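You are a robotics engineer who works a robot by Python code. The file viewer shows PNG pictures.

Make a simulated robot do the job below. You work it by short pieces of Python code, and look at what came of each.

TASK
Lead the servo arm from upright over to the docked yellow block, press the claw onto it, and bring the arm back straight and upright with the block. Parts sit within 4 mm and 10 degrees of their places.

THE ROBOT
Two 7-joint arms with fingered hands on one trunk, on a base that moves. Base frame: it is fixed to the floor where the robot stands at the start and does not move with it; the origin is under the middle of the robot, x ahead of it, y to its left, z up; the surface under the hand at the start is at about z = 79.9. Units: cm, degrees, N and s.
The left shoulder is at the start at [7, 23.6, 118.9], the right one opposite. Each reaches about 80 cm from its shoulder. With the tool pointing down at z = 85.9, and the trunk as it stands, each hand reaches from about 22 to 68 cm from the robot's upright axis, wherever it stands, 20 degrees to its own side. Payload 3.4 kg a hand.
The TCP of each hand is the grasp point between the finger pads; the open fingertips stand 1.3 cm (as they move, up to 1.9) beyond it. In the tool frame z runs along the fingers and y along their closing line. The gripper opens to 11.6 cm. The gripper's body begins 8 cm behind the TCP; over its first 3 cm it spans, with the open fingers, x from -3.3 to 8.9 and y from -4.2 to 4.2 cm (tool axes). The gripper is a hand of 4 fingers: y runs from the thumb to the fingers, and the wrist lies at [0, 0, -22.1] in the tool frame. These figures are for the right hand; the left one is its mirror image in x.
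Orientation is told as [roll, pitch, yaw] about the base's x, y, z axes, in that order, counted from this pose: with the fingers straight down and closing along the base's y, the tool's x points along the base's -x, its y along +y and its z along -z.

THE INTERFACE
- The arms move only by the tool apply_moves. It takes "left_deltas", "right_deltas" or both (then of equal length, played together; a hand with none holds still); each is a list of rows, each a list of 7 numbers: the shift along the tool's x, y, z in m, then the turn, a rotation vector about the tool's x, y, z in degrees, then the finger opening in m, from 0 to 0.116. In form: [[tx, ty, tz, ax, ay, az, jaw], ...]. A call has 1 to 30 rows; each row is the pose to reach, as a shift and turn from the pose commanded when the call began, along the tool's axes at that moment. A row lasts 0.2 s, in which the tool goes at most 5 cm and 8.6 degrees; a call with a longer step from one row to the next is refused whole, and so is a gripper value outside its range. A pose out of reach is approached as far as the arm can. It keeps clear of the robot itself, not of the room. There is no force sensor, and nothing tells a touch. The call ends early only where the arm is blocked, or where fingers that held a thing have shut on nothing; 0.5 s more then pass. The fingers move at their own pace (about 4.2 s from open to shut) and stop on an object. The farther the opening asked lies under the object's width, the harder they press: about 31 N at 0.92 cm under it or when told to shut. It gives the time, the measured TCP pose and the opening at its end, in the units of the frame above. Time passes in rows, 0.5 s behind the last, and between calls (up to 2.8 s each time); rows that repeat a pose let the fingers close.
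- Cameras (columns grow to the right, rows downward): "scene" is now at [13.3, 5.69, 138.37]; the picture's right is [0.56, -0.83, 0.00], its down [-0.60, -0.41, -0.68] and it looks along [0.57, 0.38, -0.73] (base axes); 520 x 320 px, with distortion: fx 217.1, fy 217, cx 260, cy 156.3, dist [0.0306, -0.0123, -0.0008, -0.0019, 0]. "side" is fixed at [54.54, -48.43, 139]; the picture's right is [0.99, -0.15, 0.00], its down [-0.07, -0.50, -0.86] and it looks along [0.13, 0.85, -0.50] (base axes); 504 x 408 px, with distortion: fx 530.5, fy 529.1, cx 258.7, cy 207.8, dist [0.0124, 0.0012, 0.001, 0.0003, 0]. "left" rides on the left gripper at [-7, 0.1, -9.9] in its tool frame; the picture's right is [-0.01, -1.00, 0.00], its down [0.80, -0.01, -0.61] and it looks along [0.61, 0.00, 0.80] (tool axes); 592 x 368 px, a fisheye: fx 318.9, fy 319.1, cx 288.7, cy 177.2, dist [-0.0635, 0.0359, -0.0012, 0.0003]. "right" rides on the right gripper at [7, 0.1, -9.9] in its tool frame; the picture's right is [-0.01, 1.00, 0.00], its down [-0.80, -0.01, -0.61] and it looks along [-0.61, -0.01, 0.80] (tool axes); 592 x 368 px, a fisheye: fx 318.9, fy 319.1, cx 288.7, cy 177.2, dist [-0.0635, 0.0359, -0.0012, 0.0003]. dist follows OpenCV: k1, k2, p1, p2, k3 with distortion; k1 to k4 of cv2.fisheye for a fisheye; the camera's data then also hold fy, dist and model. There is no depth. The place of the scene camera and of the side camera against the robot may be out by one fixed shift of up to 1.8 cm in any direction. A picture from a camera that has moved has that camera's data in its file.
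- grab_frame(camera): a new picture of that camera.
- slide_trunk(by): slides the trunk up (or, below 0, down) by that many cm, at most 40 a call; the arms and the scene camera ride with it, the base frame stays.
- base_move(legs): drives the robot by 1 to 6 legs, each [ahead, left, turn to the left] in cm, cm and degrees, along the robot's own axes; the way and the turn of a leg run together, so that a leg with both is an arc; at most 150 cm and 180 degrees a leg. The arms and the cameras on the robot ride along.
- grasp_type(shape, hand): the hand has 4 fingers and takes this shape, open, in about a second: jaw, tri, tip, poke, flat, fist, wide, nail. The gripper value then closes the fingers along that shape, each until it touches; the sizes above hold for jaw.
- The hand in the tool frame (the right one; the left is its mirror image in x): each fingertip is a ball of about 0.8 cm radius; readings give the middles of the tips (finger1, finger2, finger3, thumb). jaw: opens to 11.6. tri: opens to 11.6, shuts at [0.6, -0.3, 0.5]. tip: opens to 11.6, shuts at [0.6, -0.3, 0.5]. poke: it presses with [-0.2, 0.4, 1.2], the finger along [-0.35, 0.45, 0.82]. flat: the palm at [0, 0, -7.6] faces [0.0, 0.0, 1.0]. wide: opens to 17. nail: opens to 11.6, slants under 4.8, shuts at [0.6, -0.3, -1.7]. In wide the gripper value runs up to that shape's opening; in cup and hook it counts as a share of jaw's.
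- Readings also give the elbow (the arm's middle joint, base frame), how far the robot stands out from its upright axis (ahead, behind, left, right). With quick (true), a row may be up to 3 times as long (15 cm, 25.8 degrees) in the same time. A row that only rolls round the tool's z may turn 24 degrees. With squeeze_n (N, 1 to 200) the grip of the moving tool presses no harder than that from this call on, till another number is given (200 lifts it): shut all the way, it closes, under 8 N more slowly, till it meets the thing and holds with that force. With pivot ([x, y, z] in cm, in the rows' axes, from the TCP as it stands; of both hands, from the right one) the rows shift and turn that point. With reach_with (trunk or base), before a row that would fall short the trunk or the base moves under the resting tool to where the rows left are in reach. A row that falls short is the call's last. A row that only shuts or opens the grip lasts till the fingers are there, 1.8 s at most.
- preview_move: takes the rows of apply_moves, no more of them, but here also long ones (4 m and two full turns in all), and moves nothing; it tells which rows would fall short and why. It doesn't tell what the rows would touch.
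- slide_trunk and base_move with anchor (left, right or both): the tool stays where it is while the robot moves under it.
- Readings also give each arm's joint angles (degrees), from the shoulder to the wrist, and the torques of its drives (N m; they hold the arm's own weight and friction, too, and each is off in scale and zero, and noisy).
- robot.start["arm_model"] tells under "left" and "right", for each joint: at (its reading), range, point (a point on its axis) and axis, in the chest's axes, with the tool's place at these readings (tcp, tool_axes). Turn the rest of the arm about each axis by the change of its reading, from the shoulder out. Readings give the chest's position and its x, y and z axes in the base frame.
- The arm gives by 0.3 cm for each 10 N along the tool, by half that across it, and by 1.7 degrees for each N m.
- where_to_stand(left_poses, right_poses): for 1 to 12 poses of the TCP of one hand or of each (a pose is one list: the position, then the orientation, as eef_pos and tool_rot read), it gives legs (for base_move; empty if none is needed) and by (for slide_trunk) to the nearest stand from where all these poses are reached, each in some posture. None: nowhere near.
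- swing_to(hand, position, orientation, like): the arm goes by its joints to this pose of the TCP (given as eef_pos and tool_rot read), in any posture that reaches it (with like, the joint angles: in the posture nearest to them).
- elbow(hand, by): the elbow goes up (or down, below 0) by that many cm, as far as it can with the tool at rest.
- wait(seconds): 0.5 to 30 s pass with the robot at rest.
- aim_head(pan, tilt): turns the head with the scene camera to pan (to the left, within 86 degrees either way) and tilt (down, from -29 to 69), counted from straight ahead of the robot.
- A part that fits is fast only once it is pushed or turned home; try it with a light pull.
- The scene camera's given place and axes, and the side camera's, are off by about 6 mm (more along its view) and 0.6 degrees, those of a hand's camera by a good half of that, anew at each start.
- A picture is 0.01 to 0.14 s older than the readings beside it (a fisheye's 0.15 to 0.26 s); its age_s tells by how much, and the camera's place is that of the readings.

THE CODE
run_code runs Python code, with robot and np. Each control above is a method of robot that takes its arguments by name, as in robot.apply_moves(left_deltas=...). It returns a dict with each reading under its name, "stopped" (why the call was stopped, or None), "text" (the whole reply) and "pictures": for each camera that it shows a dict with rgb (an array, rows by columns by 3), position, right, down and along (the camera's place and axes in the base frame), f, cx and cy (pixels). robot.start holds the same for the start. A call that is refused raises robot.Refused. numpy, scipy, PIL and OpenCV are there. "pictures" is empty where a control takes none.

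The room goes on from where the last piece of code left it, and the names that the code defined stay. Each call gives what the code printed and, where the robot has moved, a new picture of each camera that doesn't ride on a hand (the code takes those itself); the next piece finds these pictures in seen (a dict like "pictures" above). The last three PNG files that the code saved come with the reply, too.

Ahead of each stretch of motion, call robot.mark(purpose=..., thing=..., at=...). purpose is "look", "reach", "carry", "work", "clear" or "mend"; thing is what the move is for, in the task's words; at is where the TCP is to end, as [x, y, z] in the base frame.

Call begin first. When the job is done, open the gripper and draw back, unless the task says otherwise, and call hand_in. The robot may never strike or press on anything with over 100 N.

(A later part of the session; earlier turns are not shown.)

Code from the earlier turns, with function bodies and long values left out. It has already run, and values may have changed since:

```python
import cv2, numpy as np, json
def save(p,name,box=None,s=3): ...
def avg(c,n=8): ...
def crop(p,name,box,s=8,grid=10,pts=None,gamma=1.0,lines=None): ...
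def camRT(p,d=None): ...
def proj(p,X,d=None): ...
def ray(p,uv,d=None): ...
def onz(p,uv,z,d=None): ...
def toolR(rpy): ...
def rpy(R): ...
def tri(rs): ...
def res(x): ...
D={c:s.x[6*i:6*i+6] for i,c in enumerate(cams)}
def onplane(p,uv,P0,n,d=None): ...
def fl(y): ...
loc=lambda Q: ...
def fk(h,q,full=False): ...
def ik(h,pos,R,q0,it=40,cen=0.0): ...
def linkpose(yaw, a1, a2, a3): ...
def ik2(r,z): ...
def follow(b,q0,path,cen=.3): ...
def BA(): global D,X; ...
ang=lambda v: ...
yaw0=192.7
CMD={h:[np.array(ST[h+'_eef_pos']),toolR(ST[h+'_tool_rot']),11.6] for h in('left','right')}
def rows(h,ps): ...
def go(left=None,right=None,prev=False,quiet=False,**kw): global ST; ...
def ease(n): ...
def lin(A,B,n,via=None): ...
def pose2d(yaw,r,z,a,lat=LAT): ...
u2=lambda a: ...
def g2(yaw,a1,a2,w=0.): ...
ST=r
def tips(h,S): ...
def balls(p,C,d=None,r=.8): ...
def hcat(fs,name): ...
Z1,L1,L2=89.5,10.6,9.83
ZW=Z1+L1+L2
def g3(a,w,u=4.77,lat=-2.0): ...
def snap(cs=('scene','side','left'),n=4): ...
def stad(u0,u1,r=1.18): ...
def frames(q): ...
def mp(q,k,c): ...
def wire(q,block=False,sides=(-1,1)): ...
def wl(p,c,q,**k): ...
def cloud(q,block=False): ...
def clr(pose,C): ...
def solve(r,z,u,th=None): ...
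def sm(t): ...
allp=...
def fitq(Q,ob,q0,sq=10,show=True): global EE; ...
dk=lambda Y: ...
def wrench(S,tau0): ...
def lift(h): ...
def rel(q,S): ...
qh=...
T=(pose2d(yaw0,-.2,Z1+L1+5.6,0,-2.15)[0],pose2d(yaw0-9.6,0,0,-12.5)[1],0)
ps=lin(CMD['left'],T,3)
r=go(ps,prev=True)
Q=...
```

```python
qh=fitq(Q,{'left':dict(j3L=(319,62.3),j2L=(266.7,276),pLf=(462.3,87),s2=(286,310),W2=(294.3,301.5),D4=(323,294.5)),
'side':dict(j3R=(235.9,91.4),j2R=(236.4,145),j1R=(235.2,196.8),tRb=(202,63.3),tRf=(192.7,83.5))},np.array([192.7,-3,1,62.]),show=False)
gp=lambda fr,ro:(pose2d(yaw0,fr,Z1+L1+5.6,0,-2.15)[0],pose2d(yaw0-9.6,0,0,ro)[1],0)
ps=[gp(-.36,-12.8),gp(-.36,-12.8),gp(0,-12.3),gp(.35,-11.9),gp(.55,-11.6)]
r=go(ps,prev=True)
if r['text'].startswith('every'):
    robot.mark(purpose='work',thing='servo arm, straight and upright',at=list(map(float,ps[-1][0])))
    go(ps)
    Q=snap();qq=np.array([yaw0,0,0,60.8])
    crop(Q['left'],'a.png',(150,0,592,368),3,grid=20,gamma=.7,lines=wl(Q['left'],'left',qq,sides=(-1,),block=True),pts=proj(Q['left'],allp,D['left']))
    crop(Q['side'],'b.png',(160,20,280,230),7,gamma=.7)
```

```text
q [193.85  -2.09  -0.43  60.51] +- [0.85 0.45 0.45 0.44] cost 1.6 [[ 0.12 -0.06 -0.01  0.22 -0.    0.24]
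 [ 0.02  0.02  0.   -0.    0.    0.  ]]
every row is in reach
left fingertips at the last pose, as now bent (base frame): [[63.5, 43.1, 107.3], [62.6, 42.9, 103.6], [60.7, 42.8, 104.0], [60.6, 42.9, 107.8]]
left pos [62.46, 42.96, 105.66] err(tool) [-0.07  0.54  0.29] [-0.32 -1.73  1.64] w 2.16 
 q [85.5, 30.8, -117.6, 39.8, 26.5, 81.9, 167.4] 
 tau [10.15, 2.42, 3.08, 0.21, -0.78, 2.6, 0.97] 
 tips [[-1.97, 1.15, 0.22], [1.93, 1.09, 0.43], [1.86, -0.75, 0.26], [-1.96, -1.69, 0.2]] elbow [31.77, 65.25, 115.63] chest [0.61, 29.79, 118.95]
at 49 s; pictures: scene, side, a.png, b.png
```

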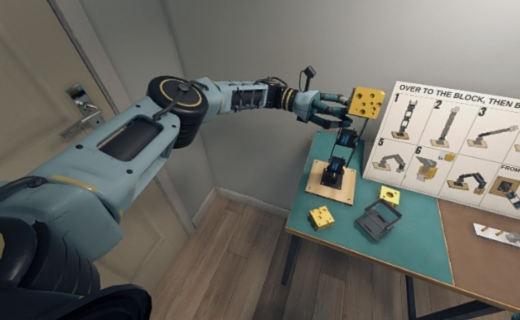

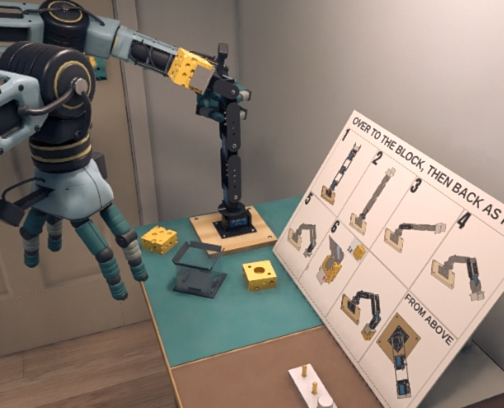

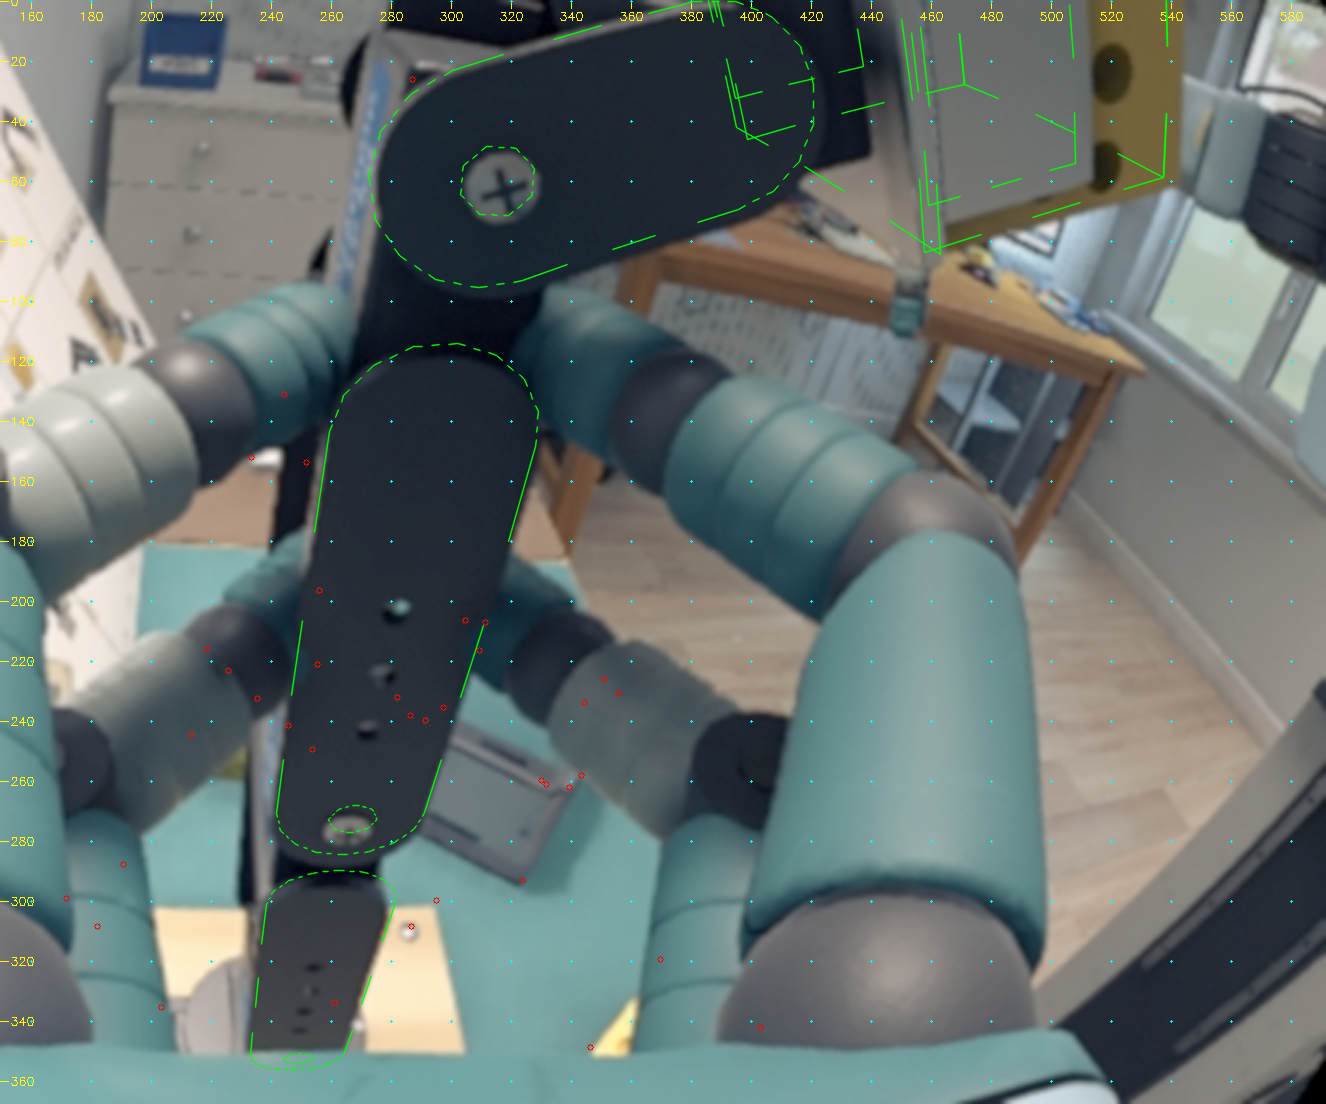

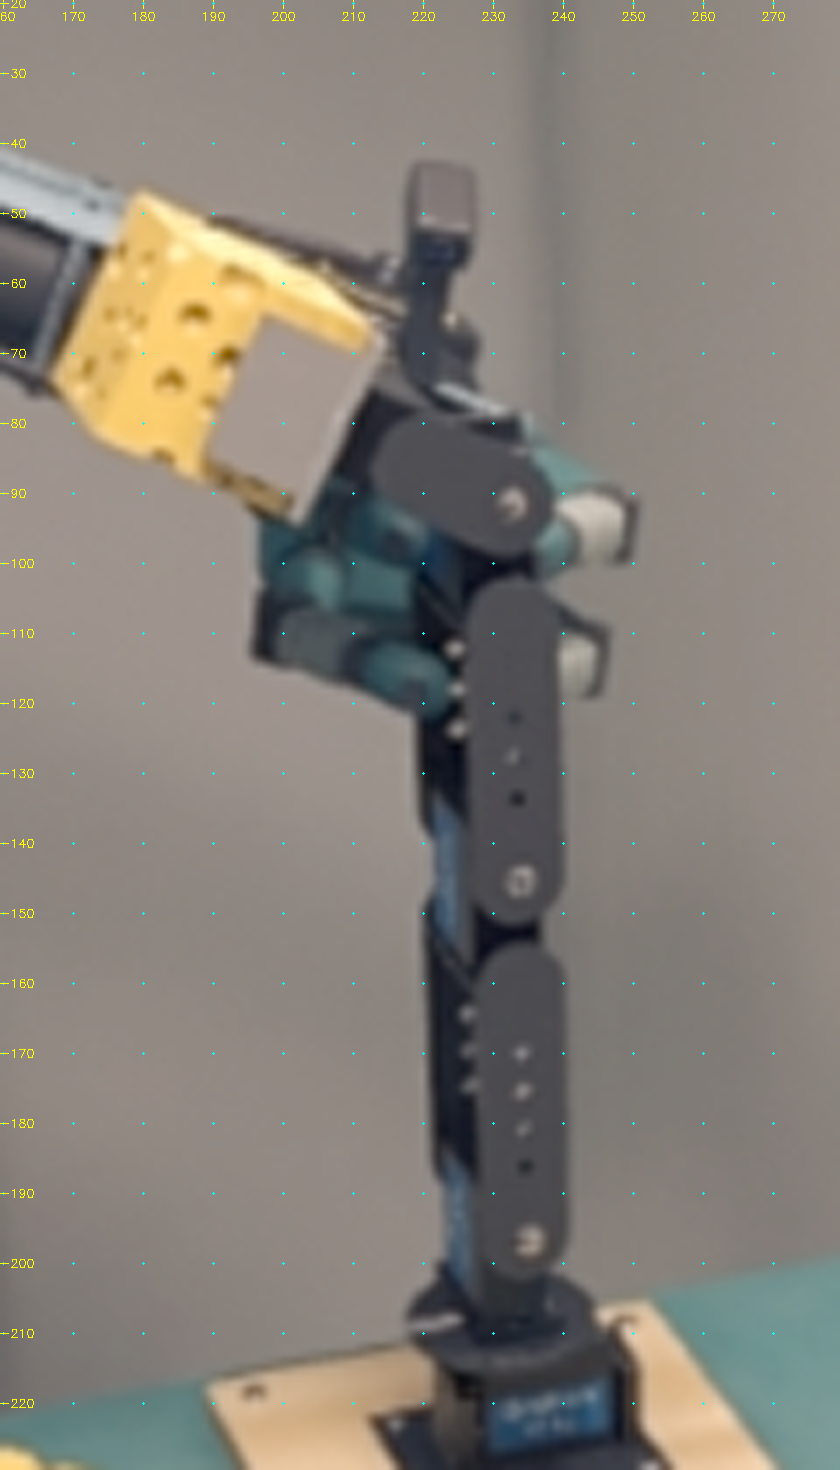

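```python
qh=fitq(Q,{'left':dict(j3L=(317.3,62),j2L=(265.3,276),pLf=(463,87),s2=(285.7,310.2),W2=(294.3,301.7),D4=(323,294.7)),
'side':dict(j3R=(232.7,91.8),j2R=(233.9,145.4),j1R=(235.2,196.8),tRb=(197.7,64.2),tRf=(189,84.5))},np.array([192.7,0,0,62.]),show=False)
def clr(pose,C):
    p,R,w=pose;o=[]
    for x,s in((-1.9,1),(1.9,1),(1.9,-1),(-1.9,-1)):   # back-distal, back-prox, front-prox, front-distal
        T=np.array([[x,s*(w/2+.8+.5*k),.45-k] for k in(0,.5,1,1.5,2.1)])@R.T+p
        o.append(np.linalg.norm(C[:,None]-T[None],axis=2).min()-.8)
    return np.array(o)
def wr(fd,ro,w,lat=-1.95):
    s,c=u2(ro);q=np.array(fd)-1.9*np.array([s,c])-(w/2+.8)*np.array([c,-s])
    return (*pose2d(yaw0,q[0],ZW+q[1],ro,lat),w),q
def FD(th,u,fr=1.88):s,c=u2(th);return np.array([u*s+fr*c,u*c-fr*s])
C=cloud(qh,True)
S0,qS=wr(FD(61,3.25,2.35)+[.1,0],29,4.0);print(qS,clr(S0,C))
lev=[]
for th,u,w in [(61,3.25,3.6),(58,3.3,3.25),(54,3.3,3.25),(49,3.35,3.25),(44,3.35,3.25),(39,3.4,2.9),(34,3.4,2.9),(29,3.4,2.9),(24,3.45,2.55),(19,3.5,2.55),(14,3.5,2.55),(9,3.55,2.2),(4,3.55,2.2)]:
    fd=FD(th,u);W=w+1.6
    ro=np.degrees(np.arcsin((fd[0]+1.78)/np.hypot(3.8,W))-np.arctan2(W,3.8))
    ro=max(ro,th-np.degrees(np.arccos(min(1,4.05/W)))) if th>30 else ro
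    p,q=wr(fd,ro,w);lev.append(p);print(th,round(ro,1),w,q,clr(p,cloud([yaw0,0,0,th],True)))
A=CMD['left'];ps=[gp(.05,-10)[:2]+(2.6,),gp(.05,-10)[:2]+(4.6,)]
n=9
for i in range(1,n+1):
    t=i/n;s=3*t*t-2*t**3
    q=np.array([.05,-4.23])+(qS-[.05,-4.23])*[s**2,s]
    ps.append((*pose2d(yaw0-9.6*(1-s),q[0]-.36*(1-s),ZW+q[1],-10+39*s,-2.15+.2*t-1.3*np.sin(np.pi*t)),4.6 if i<n-1 else 4.0))
print(ps[1][0],ps[2][0])
print(np.array([clr(p,C) for p in ps]))
go(ps+lev,prev=True)
```

```text
q [193.28   0.17   0.56  61.38] +- [0.83 0.48 0.5  0.44] cost 1.7 [[ 0.1  -0.05  0.1   0.22  0.05  0.09]
 [ 0.01  0.01  0.   -0.    0.    0.  ]]
[ 0.71 -0.78] [0.36 0.94 0.43 0.39]
61 22.2 3.6 [ 0.63 -0.85] [ 0.03  0.65  0.55 -0.03]
58 24.6 3.25 [ 0.8  -0.56] [ 0.31  0.36  0.38 -0.03]
54 20.6 3.25 [ 0.84 -0.51] [ 0.26  0.26  0.59 -0.03]
49 15.6 3.25 [ 0.91 -0.4 ] [ 0.22  0.09  0.89 -0.02]
44 10.6 3.25 [ 0.95 -0.32] [ 0.13 -0.05  1.13 -0.02]
39 16.2 2.9 [0.91 0.26] [ 0.5  -0.06  0.7  -0.03]
34 13.0 2.9 [0.84 0.42] [ 0.49 -0.06  0.76 -0.03]
29 9.6 2.9 [0.76 0.57] [ 0.5  -0.06  0.81 -0.03]
24 13.0 2.55 [0.67 1.  ] [ 0.28 -0.06  0.42 -0.03]
19 9.1 2.55 [0.57 1.15] [ 0.29 -0.06  0.48 -0.03]
14 4.8 2.55 [0.45 1.22] [ 0.3  -0.06  0.51 -0.03]
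9 6.3 2.2 [0.32 1.53] [ 0.01 -0.06  0.16 -0.03]
4 1.6 2.2 [0.17 1.56] [ 0.01 -0.05  0.17 -0.03]
[ 62.39  43.33 105.7 ] [ 63.05  43.83 105.82]
[[ 0.51  0.19  0.45 -0.13]
 [ 1.47  1.07  1.39  0.83]
 [ 2.21  1.63  0.59  0.22]
 [ 2.11  1.65  0.56  0.5 ]
 [ 1.88  1.71  0.58  0.55]
 [ 1.36  1.73  0.57  0.6 ]
 [ 0.86  1.65  0.52  0.59]
 [ 0.52  1.55  0.45  0.57]
 [ 0.22  1.44  0.43  0.65]
 [ 0.21  1.01  0.24  0.39]
 [ 0.36  0.94  0.43  0.39]]
every row is in reach
left fingertips at the last pose, as now bent (base frame): [[63.5, 43.1, 113.4], [63.5, 42.9, 109.6], [61.6, 42.6, 109.6], [60.6, 42.5, 113.3]]
at 49 s; pictures: scene, side
```

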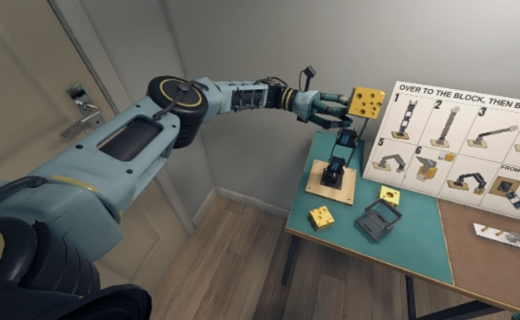

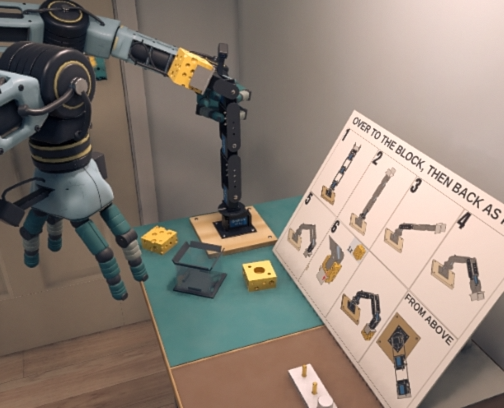

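```python
ps=[gp(.1,-10.5)[:2]+(0,),gp(.1,-10.5)[:2]+(4.0,)]
n=11
for i in range(1,n+1):
    t=i/n;s=np.clip((t-.05)/.75,0,1);s=3*s*s-2*s**3
    q=np.array([.1,-4.23])+(qS-[.1,-4.23])*[s**2,s]
    ps.append((*pose2d(yaw0-9.6*(1-s),0,0,-10.5+39.5*s),4.0))
    ps[-1]=(pose2d(yaw0,q[0],ZW+q[1],0,-2.15+.2*t-2.0*np.sin(np.pi*t))[0],)+ps[-1][1:]
cl=np.array([clr(p,C) for p in ps]);print(cl)
r=go(ps,prev=True)
if r['text'].startswith('every') and cl[1:].min()>.15:
    robot.mark(purpose='reach',thing='wrist of the servo arm',at=list(map(float,ps[-1][0])))
    go(ps)
    Q=snap();qq=np.array([yaw0,0,0,61])
    crop(Q['left'],'a.png',(130,0,530,368),4,grid=20,gamma=.6,lines=wl(Q['left'],'left',qq,sides=(-1,),block=True))
    crop(Q['side'],'b.png',(160,20,280,230),7,gamma=.7)
```

```text
[[-0.64 -0.67 -0.61 -0.66]
 [ 1.14  0.76  1.16  0.57]
 [ 1.14  0.46  1.15  0.69]
 [ 1.06  0.45  1.18  0.83]
 [ 1.07  0.65  1.19  0.93]
 [ 0.83  0.91  1.15  1.  ]
 [ 0.55  1.09  1.02  0.99]
 [ 0.48  1.17  0.82  0.89]
 [ 0.46  1.31  0.56  0.76]
 [ 0.47  1.15  0.29  0.59]
 [ 0.45  1.    0.14  0.46]
 [ 0.36  0.95  0.19  0.38]
 [ 0.36  0.94  0.43  0.39]]
every row is in reach
left fingertips at the last pose, as now bent (base frame): [[62.0, 42.8, 111.4], [63.7, 43.0, 108.0], [62.1, 42.7, 107.1], [59.5, 42.2, 110.0]]
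at 49 s; pictures: scene, side
```

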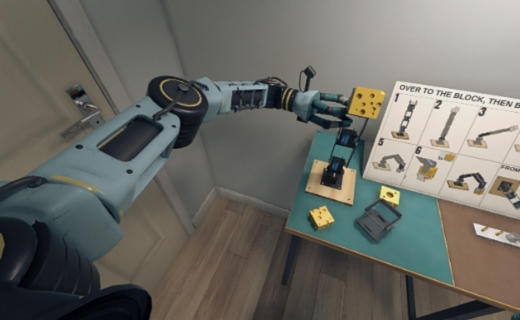

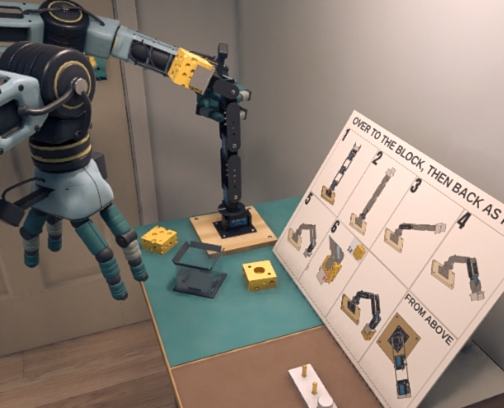

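```python
qS=np.array([.76,-.76]);RS=28
ps=[gp(.1,-10.5)[:2]+(0,),gp(.1,-10.5)[:2]+(4.2,)]
n=11
for i in range(1,n+1):
    t=i/n;s=np.clip((t-.05)/.75,0,1);s=3*s*s-2*s**3
    q=np.array([.1,-4.23])+(qS-[.1,-4.23])*[s**2,s]
    ps.append((pose2d(yaw0,q[0],ZW+q[1],0,-2.15+.2*t-2.0*np.sin(np.pi*t))[0],pose2d(yaw0-9.6*(1-s),0,0,-10.5+(RS+10.5)*s)[1],4.2))
cl=np.array([clr(p,C) for p in ps]);print(cl[1:].min(0))
r=go(ps,prev=True)
if r['text'].startswith('every') and cl[1:].min()>.2:
    robot.mark(purpose='reach',thing='wrist of the servo arm',at=list(map(float,ps[-1][0])))
    go(ps)
    Q=snap();qq=np.array([yaw0,0,0,61])
    crop(Q['left'],'a.png',(130,0,530,368),4,grid=20,gamma=.6,lines=wl(Q['left'],'left',qq,sides=(-1,),block=True))
    crop(Q['side'],'b.png',(160,20,280,230),7,gamma=.7)
```

```text
[0.4  0.54 0.33 0.3 ]
every row is in reach
left fingertips at the last pose, as now bent (base frame): [[61.9, 42.8, 111.4], [63.6, 43.0, 108.0], [62.0, 42.7, 107.1], [59.4, 42.2, 110.0]]
left pos [61.62, 42.8, 109.3] err(tool) [-0.19 -0.08  0.14] [ 0.28 -0.09 -0.3 ] w 4.18 
 q [93.0, 44.7, -114.6, 65.5, 23.0, 61.1, 129.9] 
 tau [9.77, -1.0, 8.16, -0.97, 0.97, 0.32, -0.04] 
 tips [[-1.94, 2.89, 0.57], [1.91, 2.92, 0.38], [1.94, -2.89, 0.48], [-1.89, -2.84, 0.51]] elbow [28.33, 70.98, 119.21] chest [0.33, 29.81, 119.04]
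at 53 s; pictures: scene, side, a.png, b.png
```

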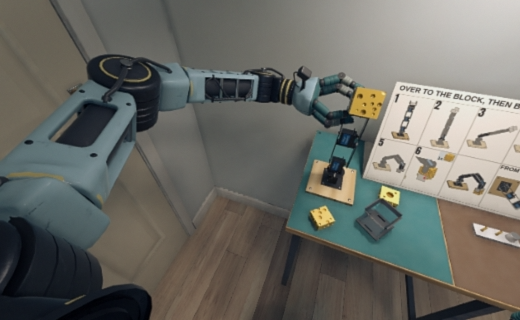

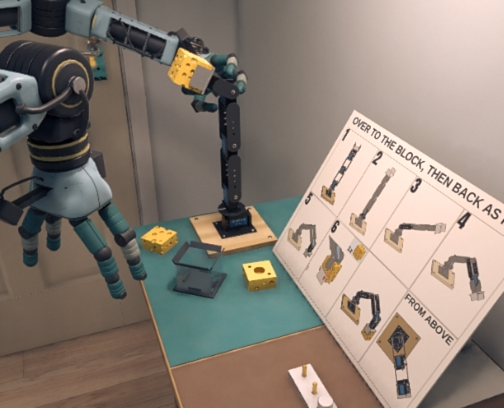

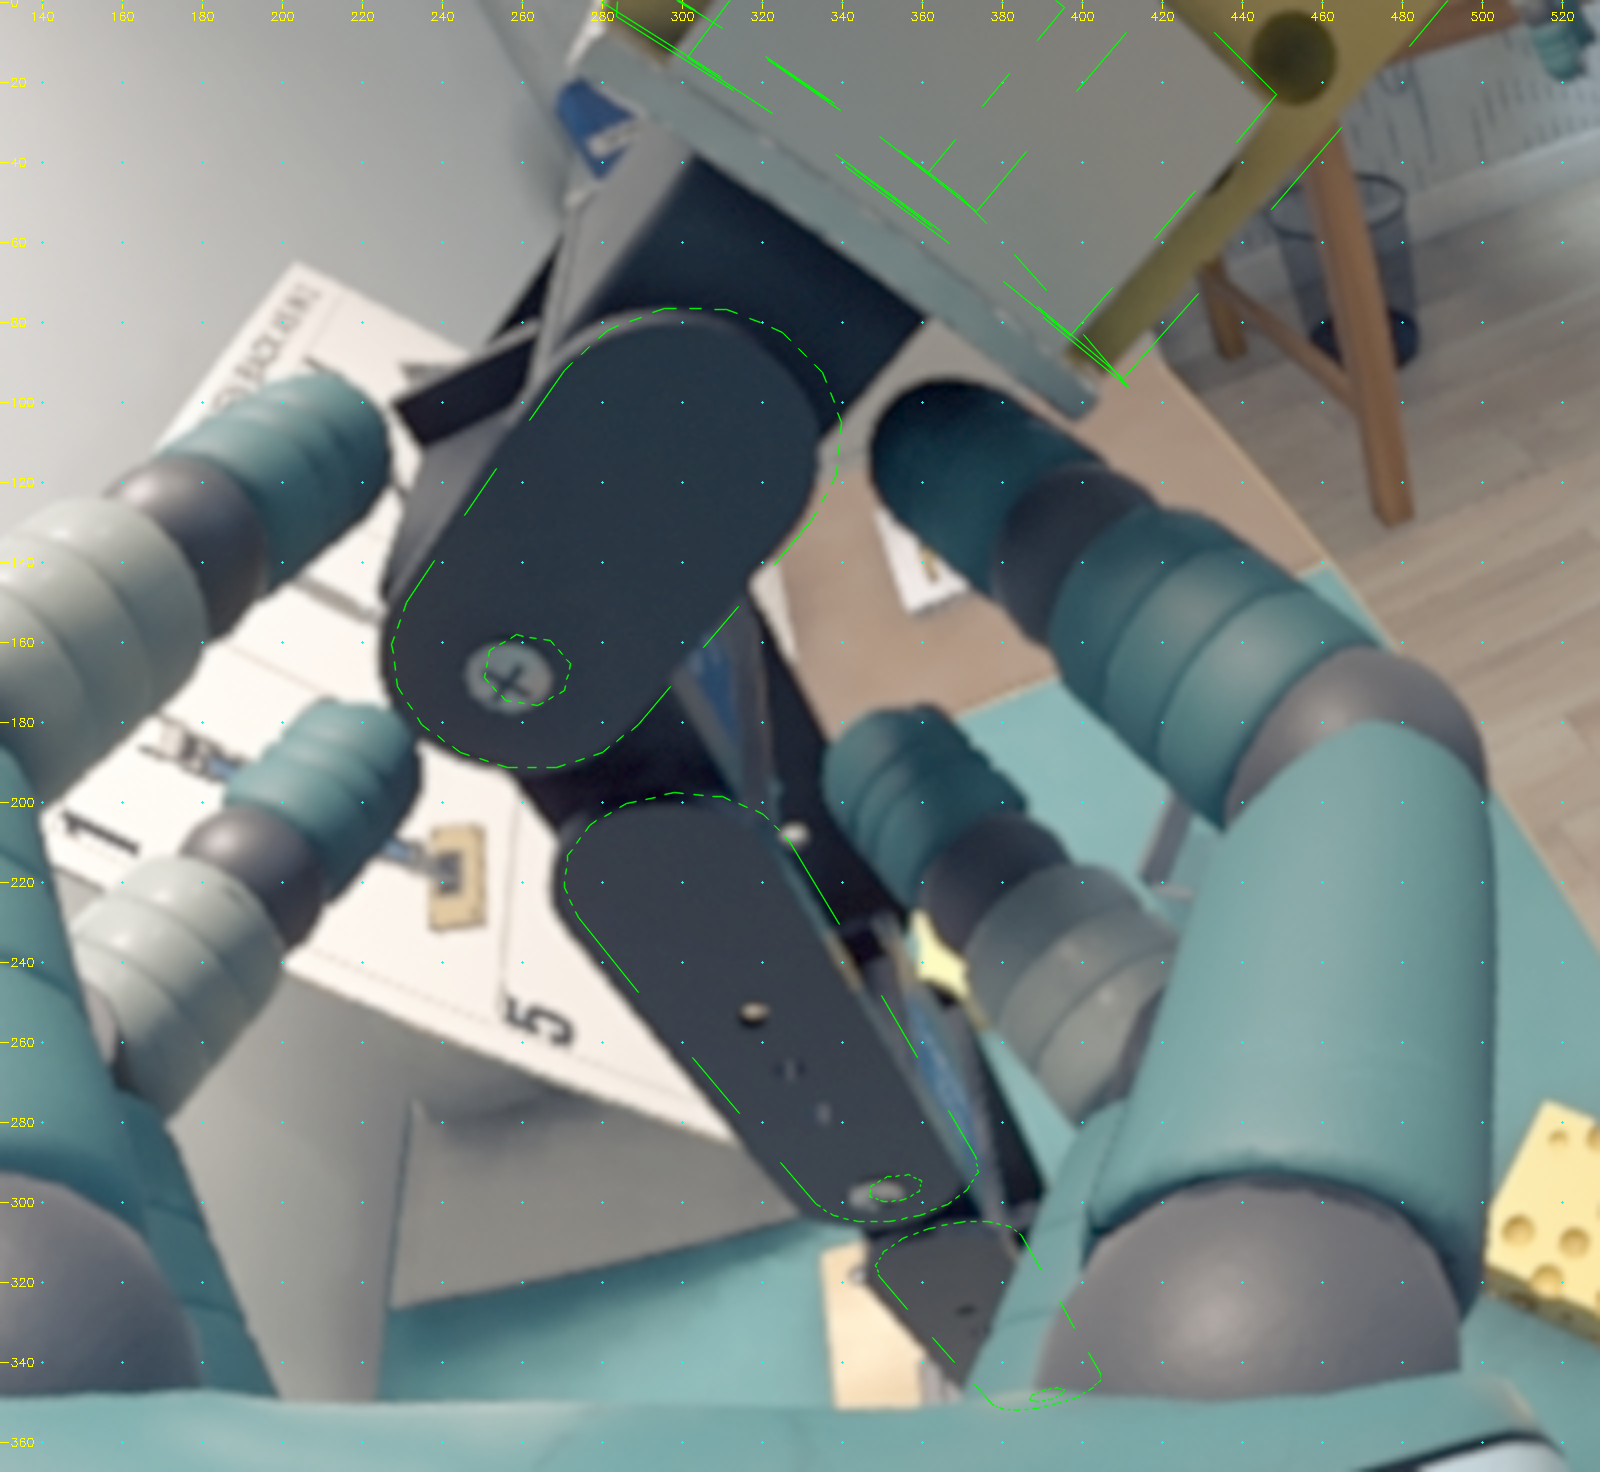

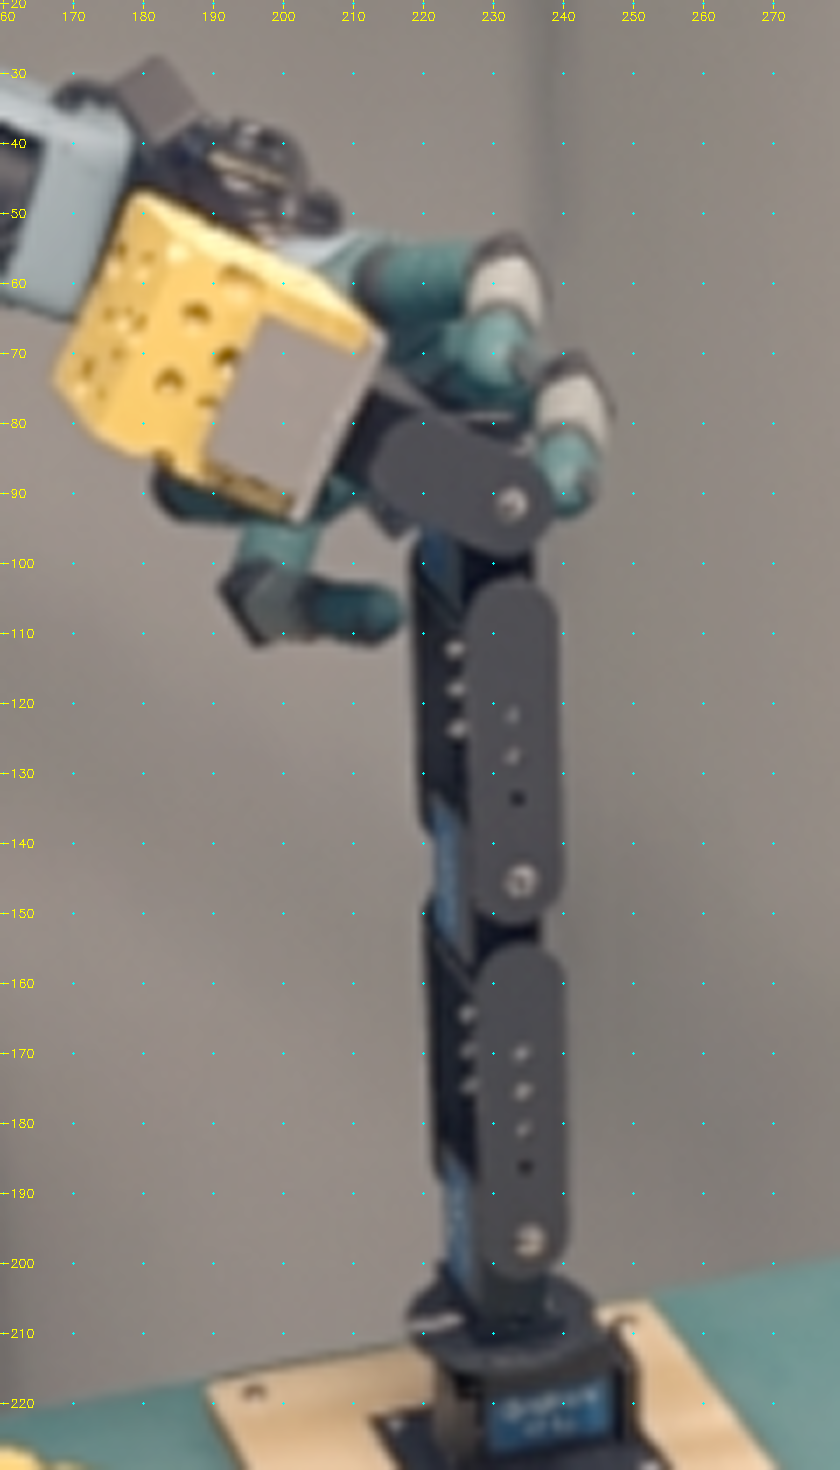

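```python
from scipy.optimize import brentq
ps=[]
for ro,w,u,bp in [(27.5,3.85,3.25,-2.55),(27,3.5,3.25,-2.35),(25,3.15,3.3,-2.1),(22,3.15,3.3,-2.08),(19,3.15,3.3,-2.05),(17.5,2.8,3.35,-1.85),(15,2.8,3.35,-1.85),(12,2.8,3.4,-1.83),(9,2.8,3.4,-1.8),(8,2.45,3.45,-1.8),(5,2.45,3.5,-1.8),(2,2.45,3.5,-1.8),(1,2.1,3.5,-1.8)]:
    fr=bp+3.8*np.sin(np.radians(ro))+(w+1.6)*np.cos(np.radians(ro))
    if fr>FD(58,u)[0]:th=61-2*len(ps);fd=np.array([fr,FD(th,u)[1]-(.15 if not ps else 0)])
    else: th=brentq(lambda t:FD(t,u)[0]-fr,-10,58);fd=FD(th,u)
    p,q=wr(fd,ro,w);ps.append(p);print(round(th,1),ro,w,q,clr(p,cloud([yaw0,0,0,th],True)))
gA=lambda fr,ro,w:(*pose2d(yaw0,fr,ZW+1.62,ro,-1.95),w)
ps+=[gA(0,0,1.7),gA(0,0,1.3)]
r=go(ps,prev=True)
```

```text
61 27.5 3.85 [ 0.74 -0.65] [0.43 0.71 0.52 0.14]
59 27 3.5 [ 0.78 -0.47] [0.51 0.51 0.36 0.05]
57 25 3.15 [ 0.86 -0.5 ] [ 0.37  0.26  0.36 -0.02]
51.0 22 3.15 [ 0.83 -0.26] [ 0.53  0.24  0.48 -0.03]
45.9 19 3.15 [ 0.81 -0.08] [ 0.63  0.21  0.59 -0.03]
36.0 17.5 2.8 [0.82 0.46] [ 0.41  0.01  0.51 -0.02]
32.4 15 2.8 [0.77 0.55] [ 0.42  0.01  0.55 -0.02]
28.2 12 2.8 [0.72 0.71] [ 0.43 -0.01  0.63 -0.03]
25.0 9 2.8 [0.67 0.76] [ 0.44 -0.03  0.7  -0.03]
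15.6 8 2.45 [0.47 1.22] [ 0.22 -0.04  0.37 -0.03]
12.0 5 2.45 [0.38 1.32] [ 0.23 -0.04  0.39 -0.03]
8.6 2 2.45 [0.29 1.35] [ 0.23 -0.04  0.4  -0.03]
1.4 1 2.1 [0.08 1.59] [-0.09 -0.03  0.06 -0.03]
every row is in reach
left fingertips at the last pose, as now bent (base frame): [[65.4, 43.3, 113.4], [65.4, 43.3, 109.6], [59.8, 42.0, 109.6], [59.8, 42.0, 113.4]]
at 53 s; pictures: scene, side
```

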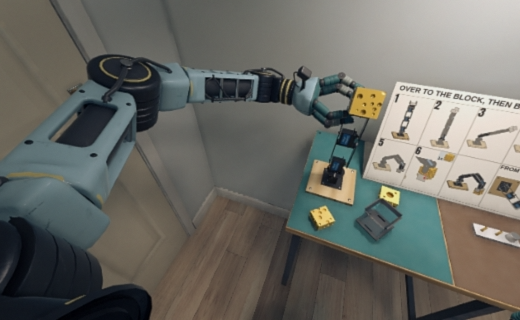

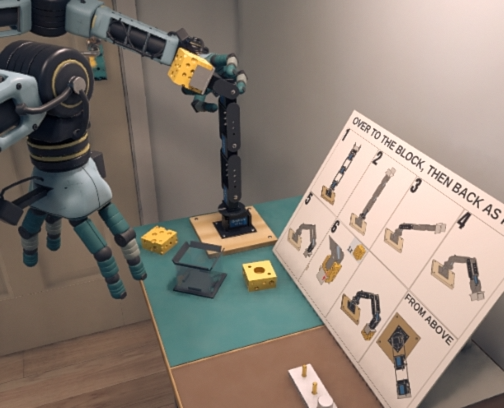

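```python
robot.mark(purpose='work',thing='wrist of the servo arm, straight',at=list(map(float,ps[-1][0])))
go(ps)
Q=snap();qq=np.array([yaw0,0,0,0])
crop(Q['left'],'a.png',(130,0,450,368),4,grid=20,gamma=.6,lines=wl(Q['left'],'left',qq,sides=(-1,),block=True),pts=proj(Q['left'],allp,D['left']))
crop(Q['side'],'b.png',(180,10,280,230),7,gamma=.7,lines=wl(Q['side'],'side',qq,sides=(1,)))
```

```text
left pos [62.61, 43.17, 111.12] err(tool) [0.43 0.13 0.  ] [ 0.3   0.38 -0.13] w 2.67 
 q [98.9, 42.6, -121.3, 63.9, 27.8, 62.7, 158.2] 
 tau [17.77, 1.0, 18.29, -3.86, 5.75, 1.25, 0.09] 
 tips [[-1.91, 1.28, 0.12], [1.9, 1.54, 0.26], [1.91, -1.36, 0.27], [-1.83, -1.98, 0.29]] elbow [28.75, 70.1, 121.01] chest [0.59, 29.82, 118.86]
at 56 s; pictures: scene, side, a.png, b.png
```

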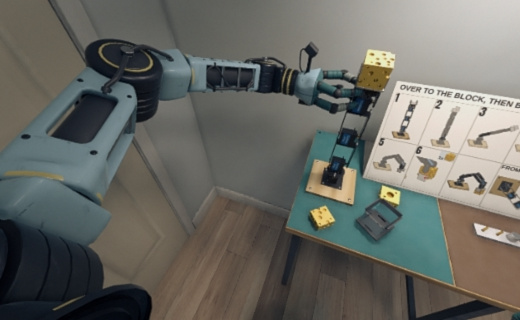

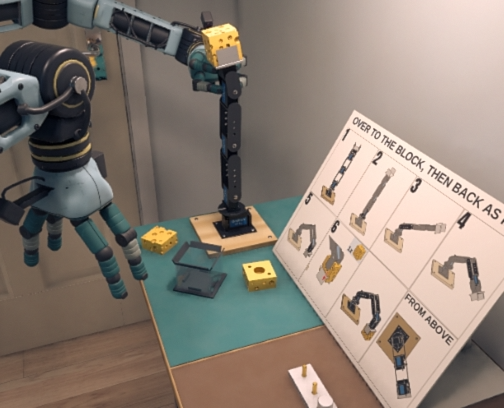

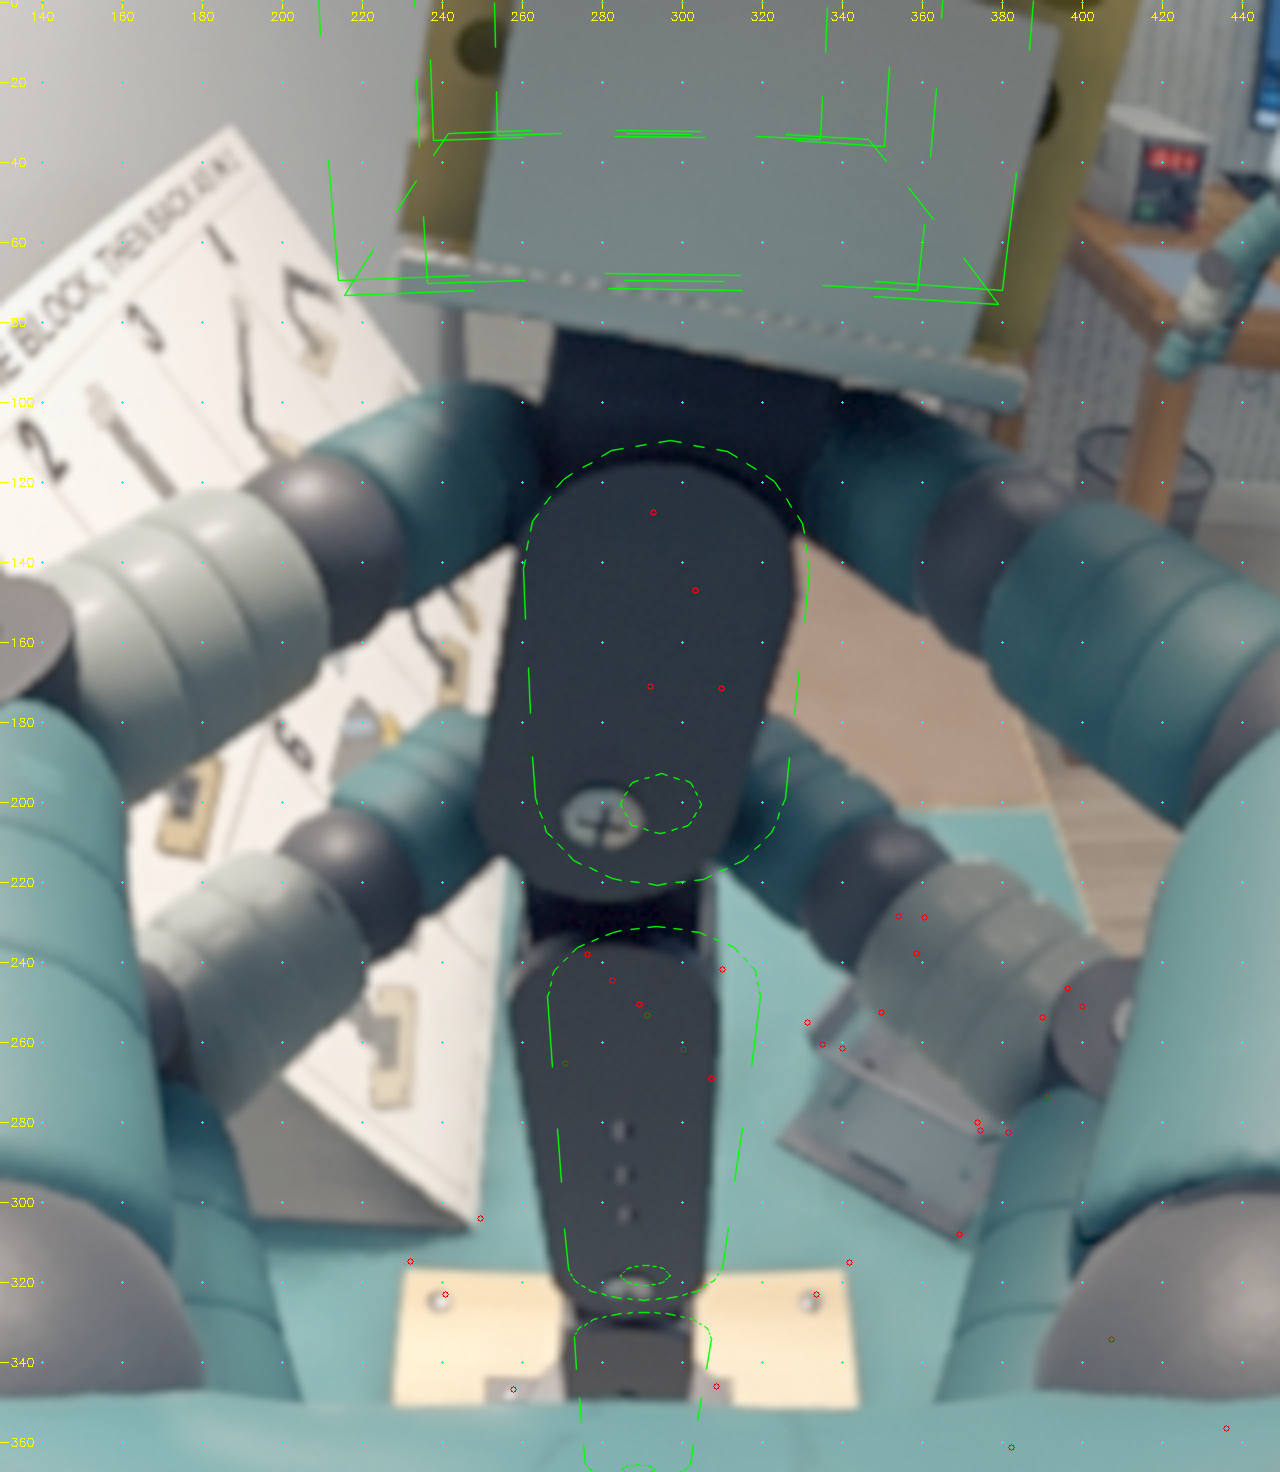

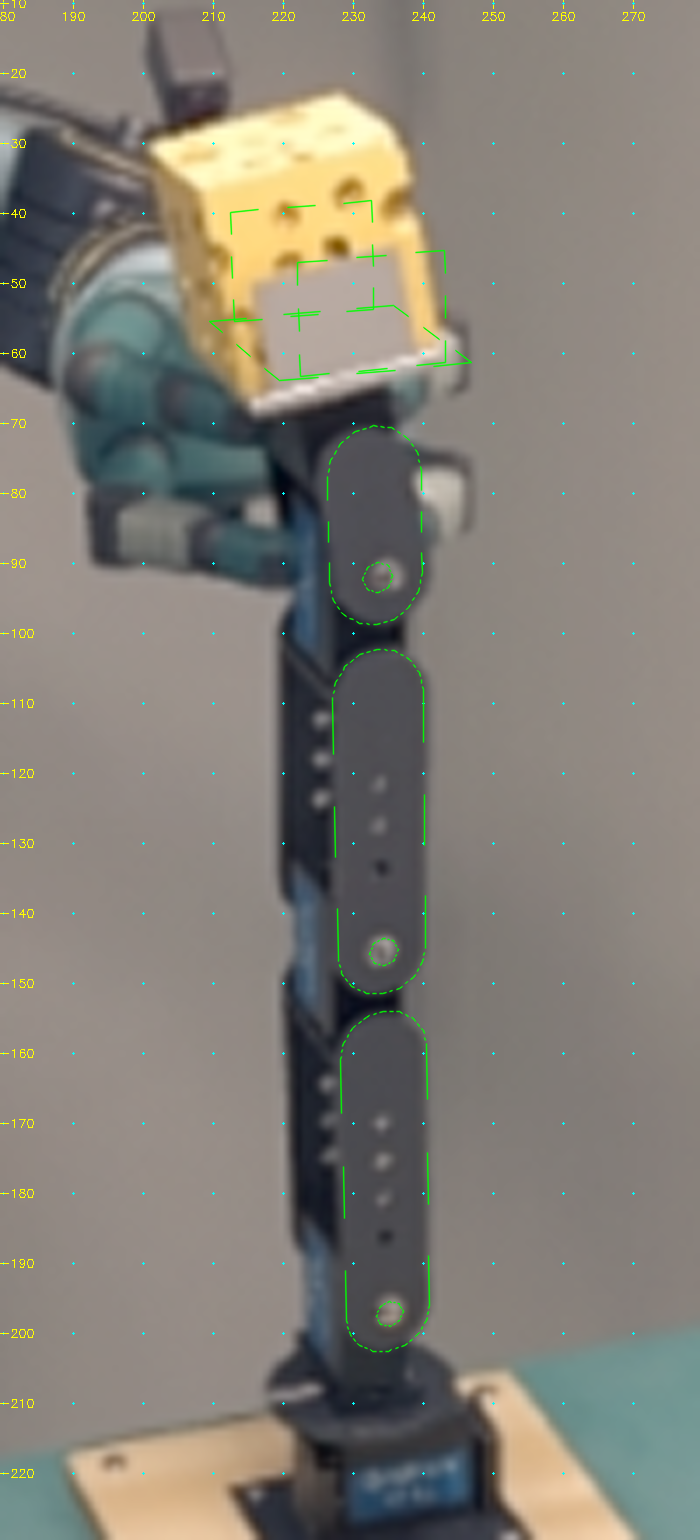

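```python
qh=fitq(Q,{'left':dict(j3L=(280.3,204.3),j2L=(286.5,321.5),pLf=(386,92),pLb=(229,65),s2=(332,324.7),s3=(239.5,324.7),W2=(340.7,316.7),W3=(230.7,316.7),D4=(368.5,310.5)),
'side':dict(j3R=(235,91.5),j2R=(234,145.3),j1R=(235.3,196.8),tRb=(236,44.5),tRf=(215.7,50))},np.array([192.7,0,0,10.]))
print(CMD['left'][0],loc(np.array(ST['left_eef_pos'])))
```

```text
q [192.92   0.09  -1.54  10.23] +- [1.47 0.5  0.54 0.57] cost 3.9 [[ 0.3  -0.02  0.    0.33 -0.03  0.21]
 [ 0.01  0.02  0.   -0.    0.    0.  ]]
left {'j3L': (0.4, -1.2), 'j2L': (0.6, -0.9), 'pLf': (0.8, 1.9), 'pLb': (-1.1, -0.3), 's2': (0.1, 0.2), 's3': (-0.3, 0.3), 'W2': (-0.3, 0.2), 'W3': (-0.1, 0.1), 'D4': (-0.4, -0.5)}
side {'j3R': (-0.2, 0.2), 'j2R': (0.3, 0.0), 'j1R': (-0.1, 0.3), 'tRb': (0.4, -0.1), 'tRf': (-0.1, 0.2)}
[ 62.48  43.14 111.55] [ -0.13  -1.95 111.12]
at 56 s; pictures: none, as the robot has not moved
```

```python
gW=lambda fr,ro,w=1.3,u=1.2:(*pose2d(yaw0,fr+u*np.sin(np.radians(ro)),ZW+u*np.cos(np.radians(ro)),ro,-1.95),w)
ps=[gW(.05,-1.5),gW(.15,-4),gW(.25,-6.5),gW(.33,-8.7),gW(.38,-10)]
r=go(ps,prev=True)
if r['text'].startswith('every'):
    robot.mark(purpose='work',thing='wrist of the servo arm, straight',at=list(map(float,ps[-1][0])))
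    go(ps)
    Q=snap();qq=np.array([yaw0,0,0,0])
    crop(Q['left'],'a.png',(130,0,450,368),4,grid=20,gamma=.6,lines=wl(Q['left'],'left',qq,sides=(-1,),block=True),pts=proj(Q['left'],allp,D['left']))
    crop(Q['side'],'b.png',(180,10,280,230),7,gamma=.7,lines=wl(Q['side'],'side',qq,sides=(1,)))
```

```text
every row is in reach
left fingertips at the last pose, as now bent (base frame): [[63.9, 43.2, 112.7], [63.6, 43.1, 108.9], [60.8, 42.5, 109.4], [60.8, 42.4, 113.2]]
left pos [62.84, 43.21, 111.16] err(tool) [-0.14  0.52  0.01] [-0.61  0.07  1.2 ] w 2.67 
 q [99.6, 43.0, -122.2, 65.0, 29.0, 62.0, 165.9] 
 tau [12.51, -0.32, 10.33, 0.36, 2.22, 2.22, 0.55] 
 tips [[-1.9, 1.42, 0.26], [1.89, 1.87, 0.29], [1.86, -1.04, 0.15], [-1.83, -1.98, 0.29]] elbow [28.88, 70.42, 120.93] chest [0.54, 29.77, 118.83]
at 58 s; pictures: scene, side, a.png, b.png
```

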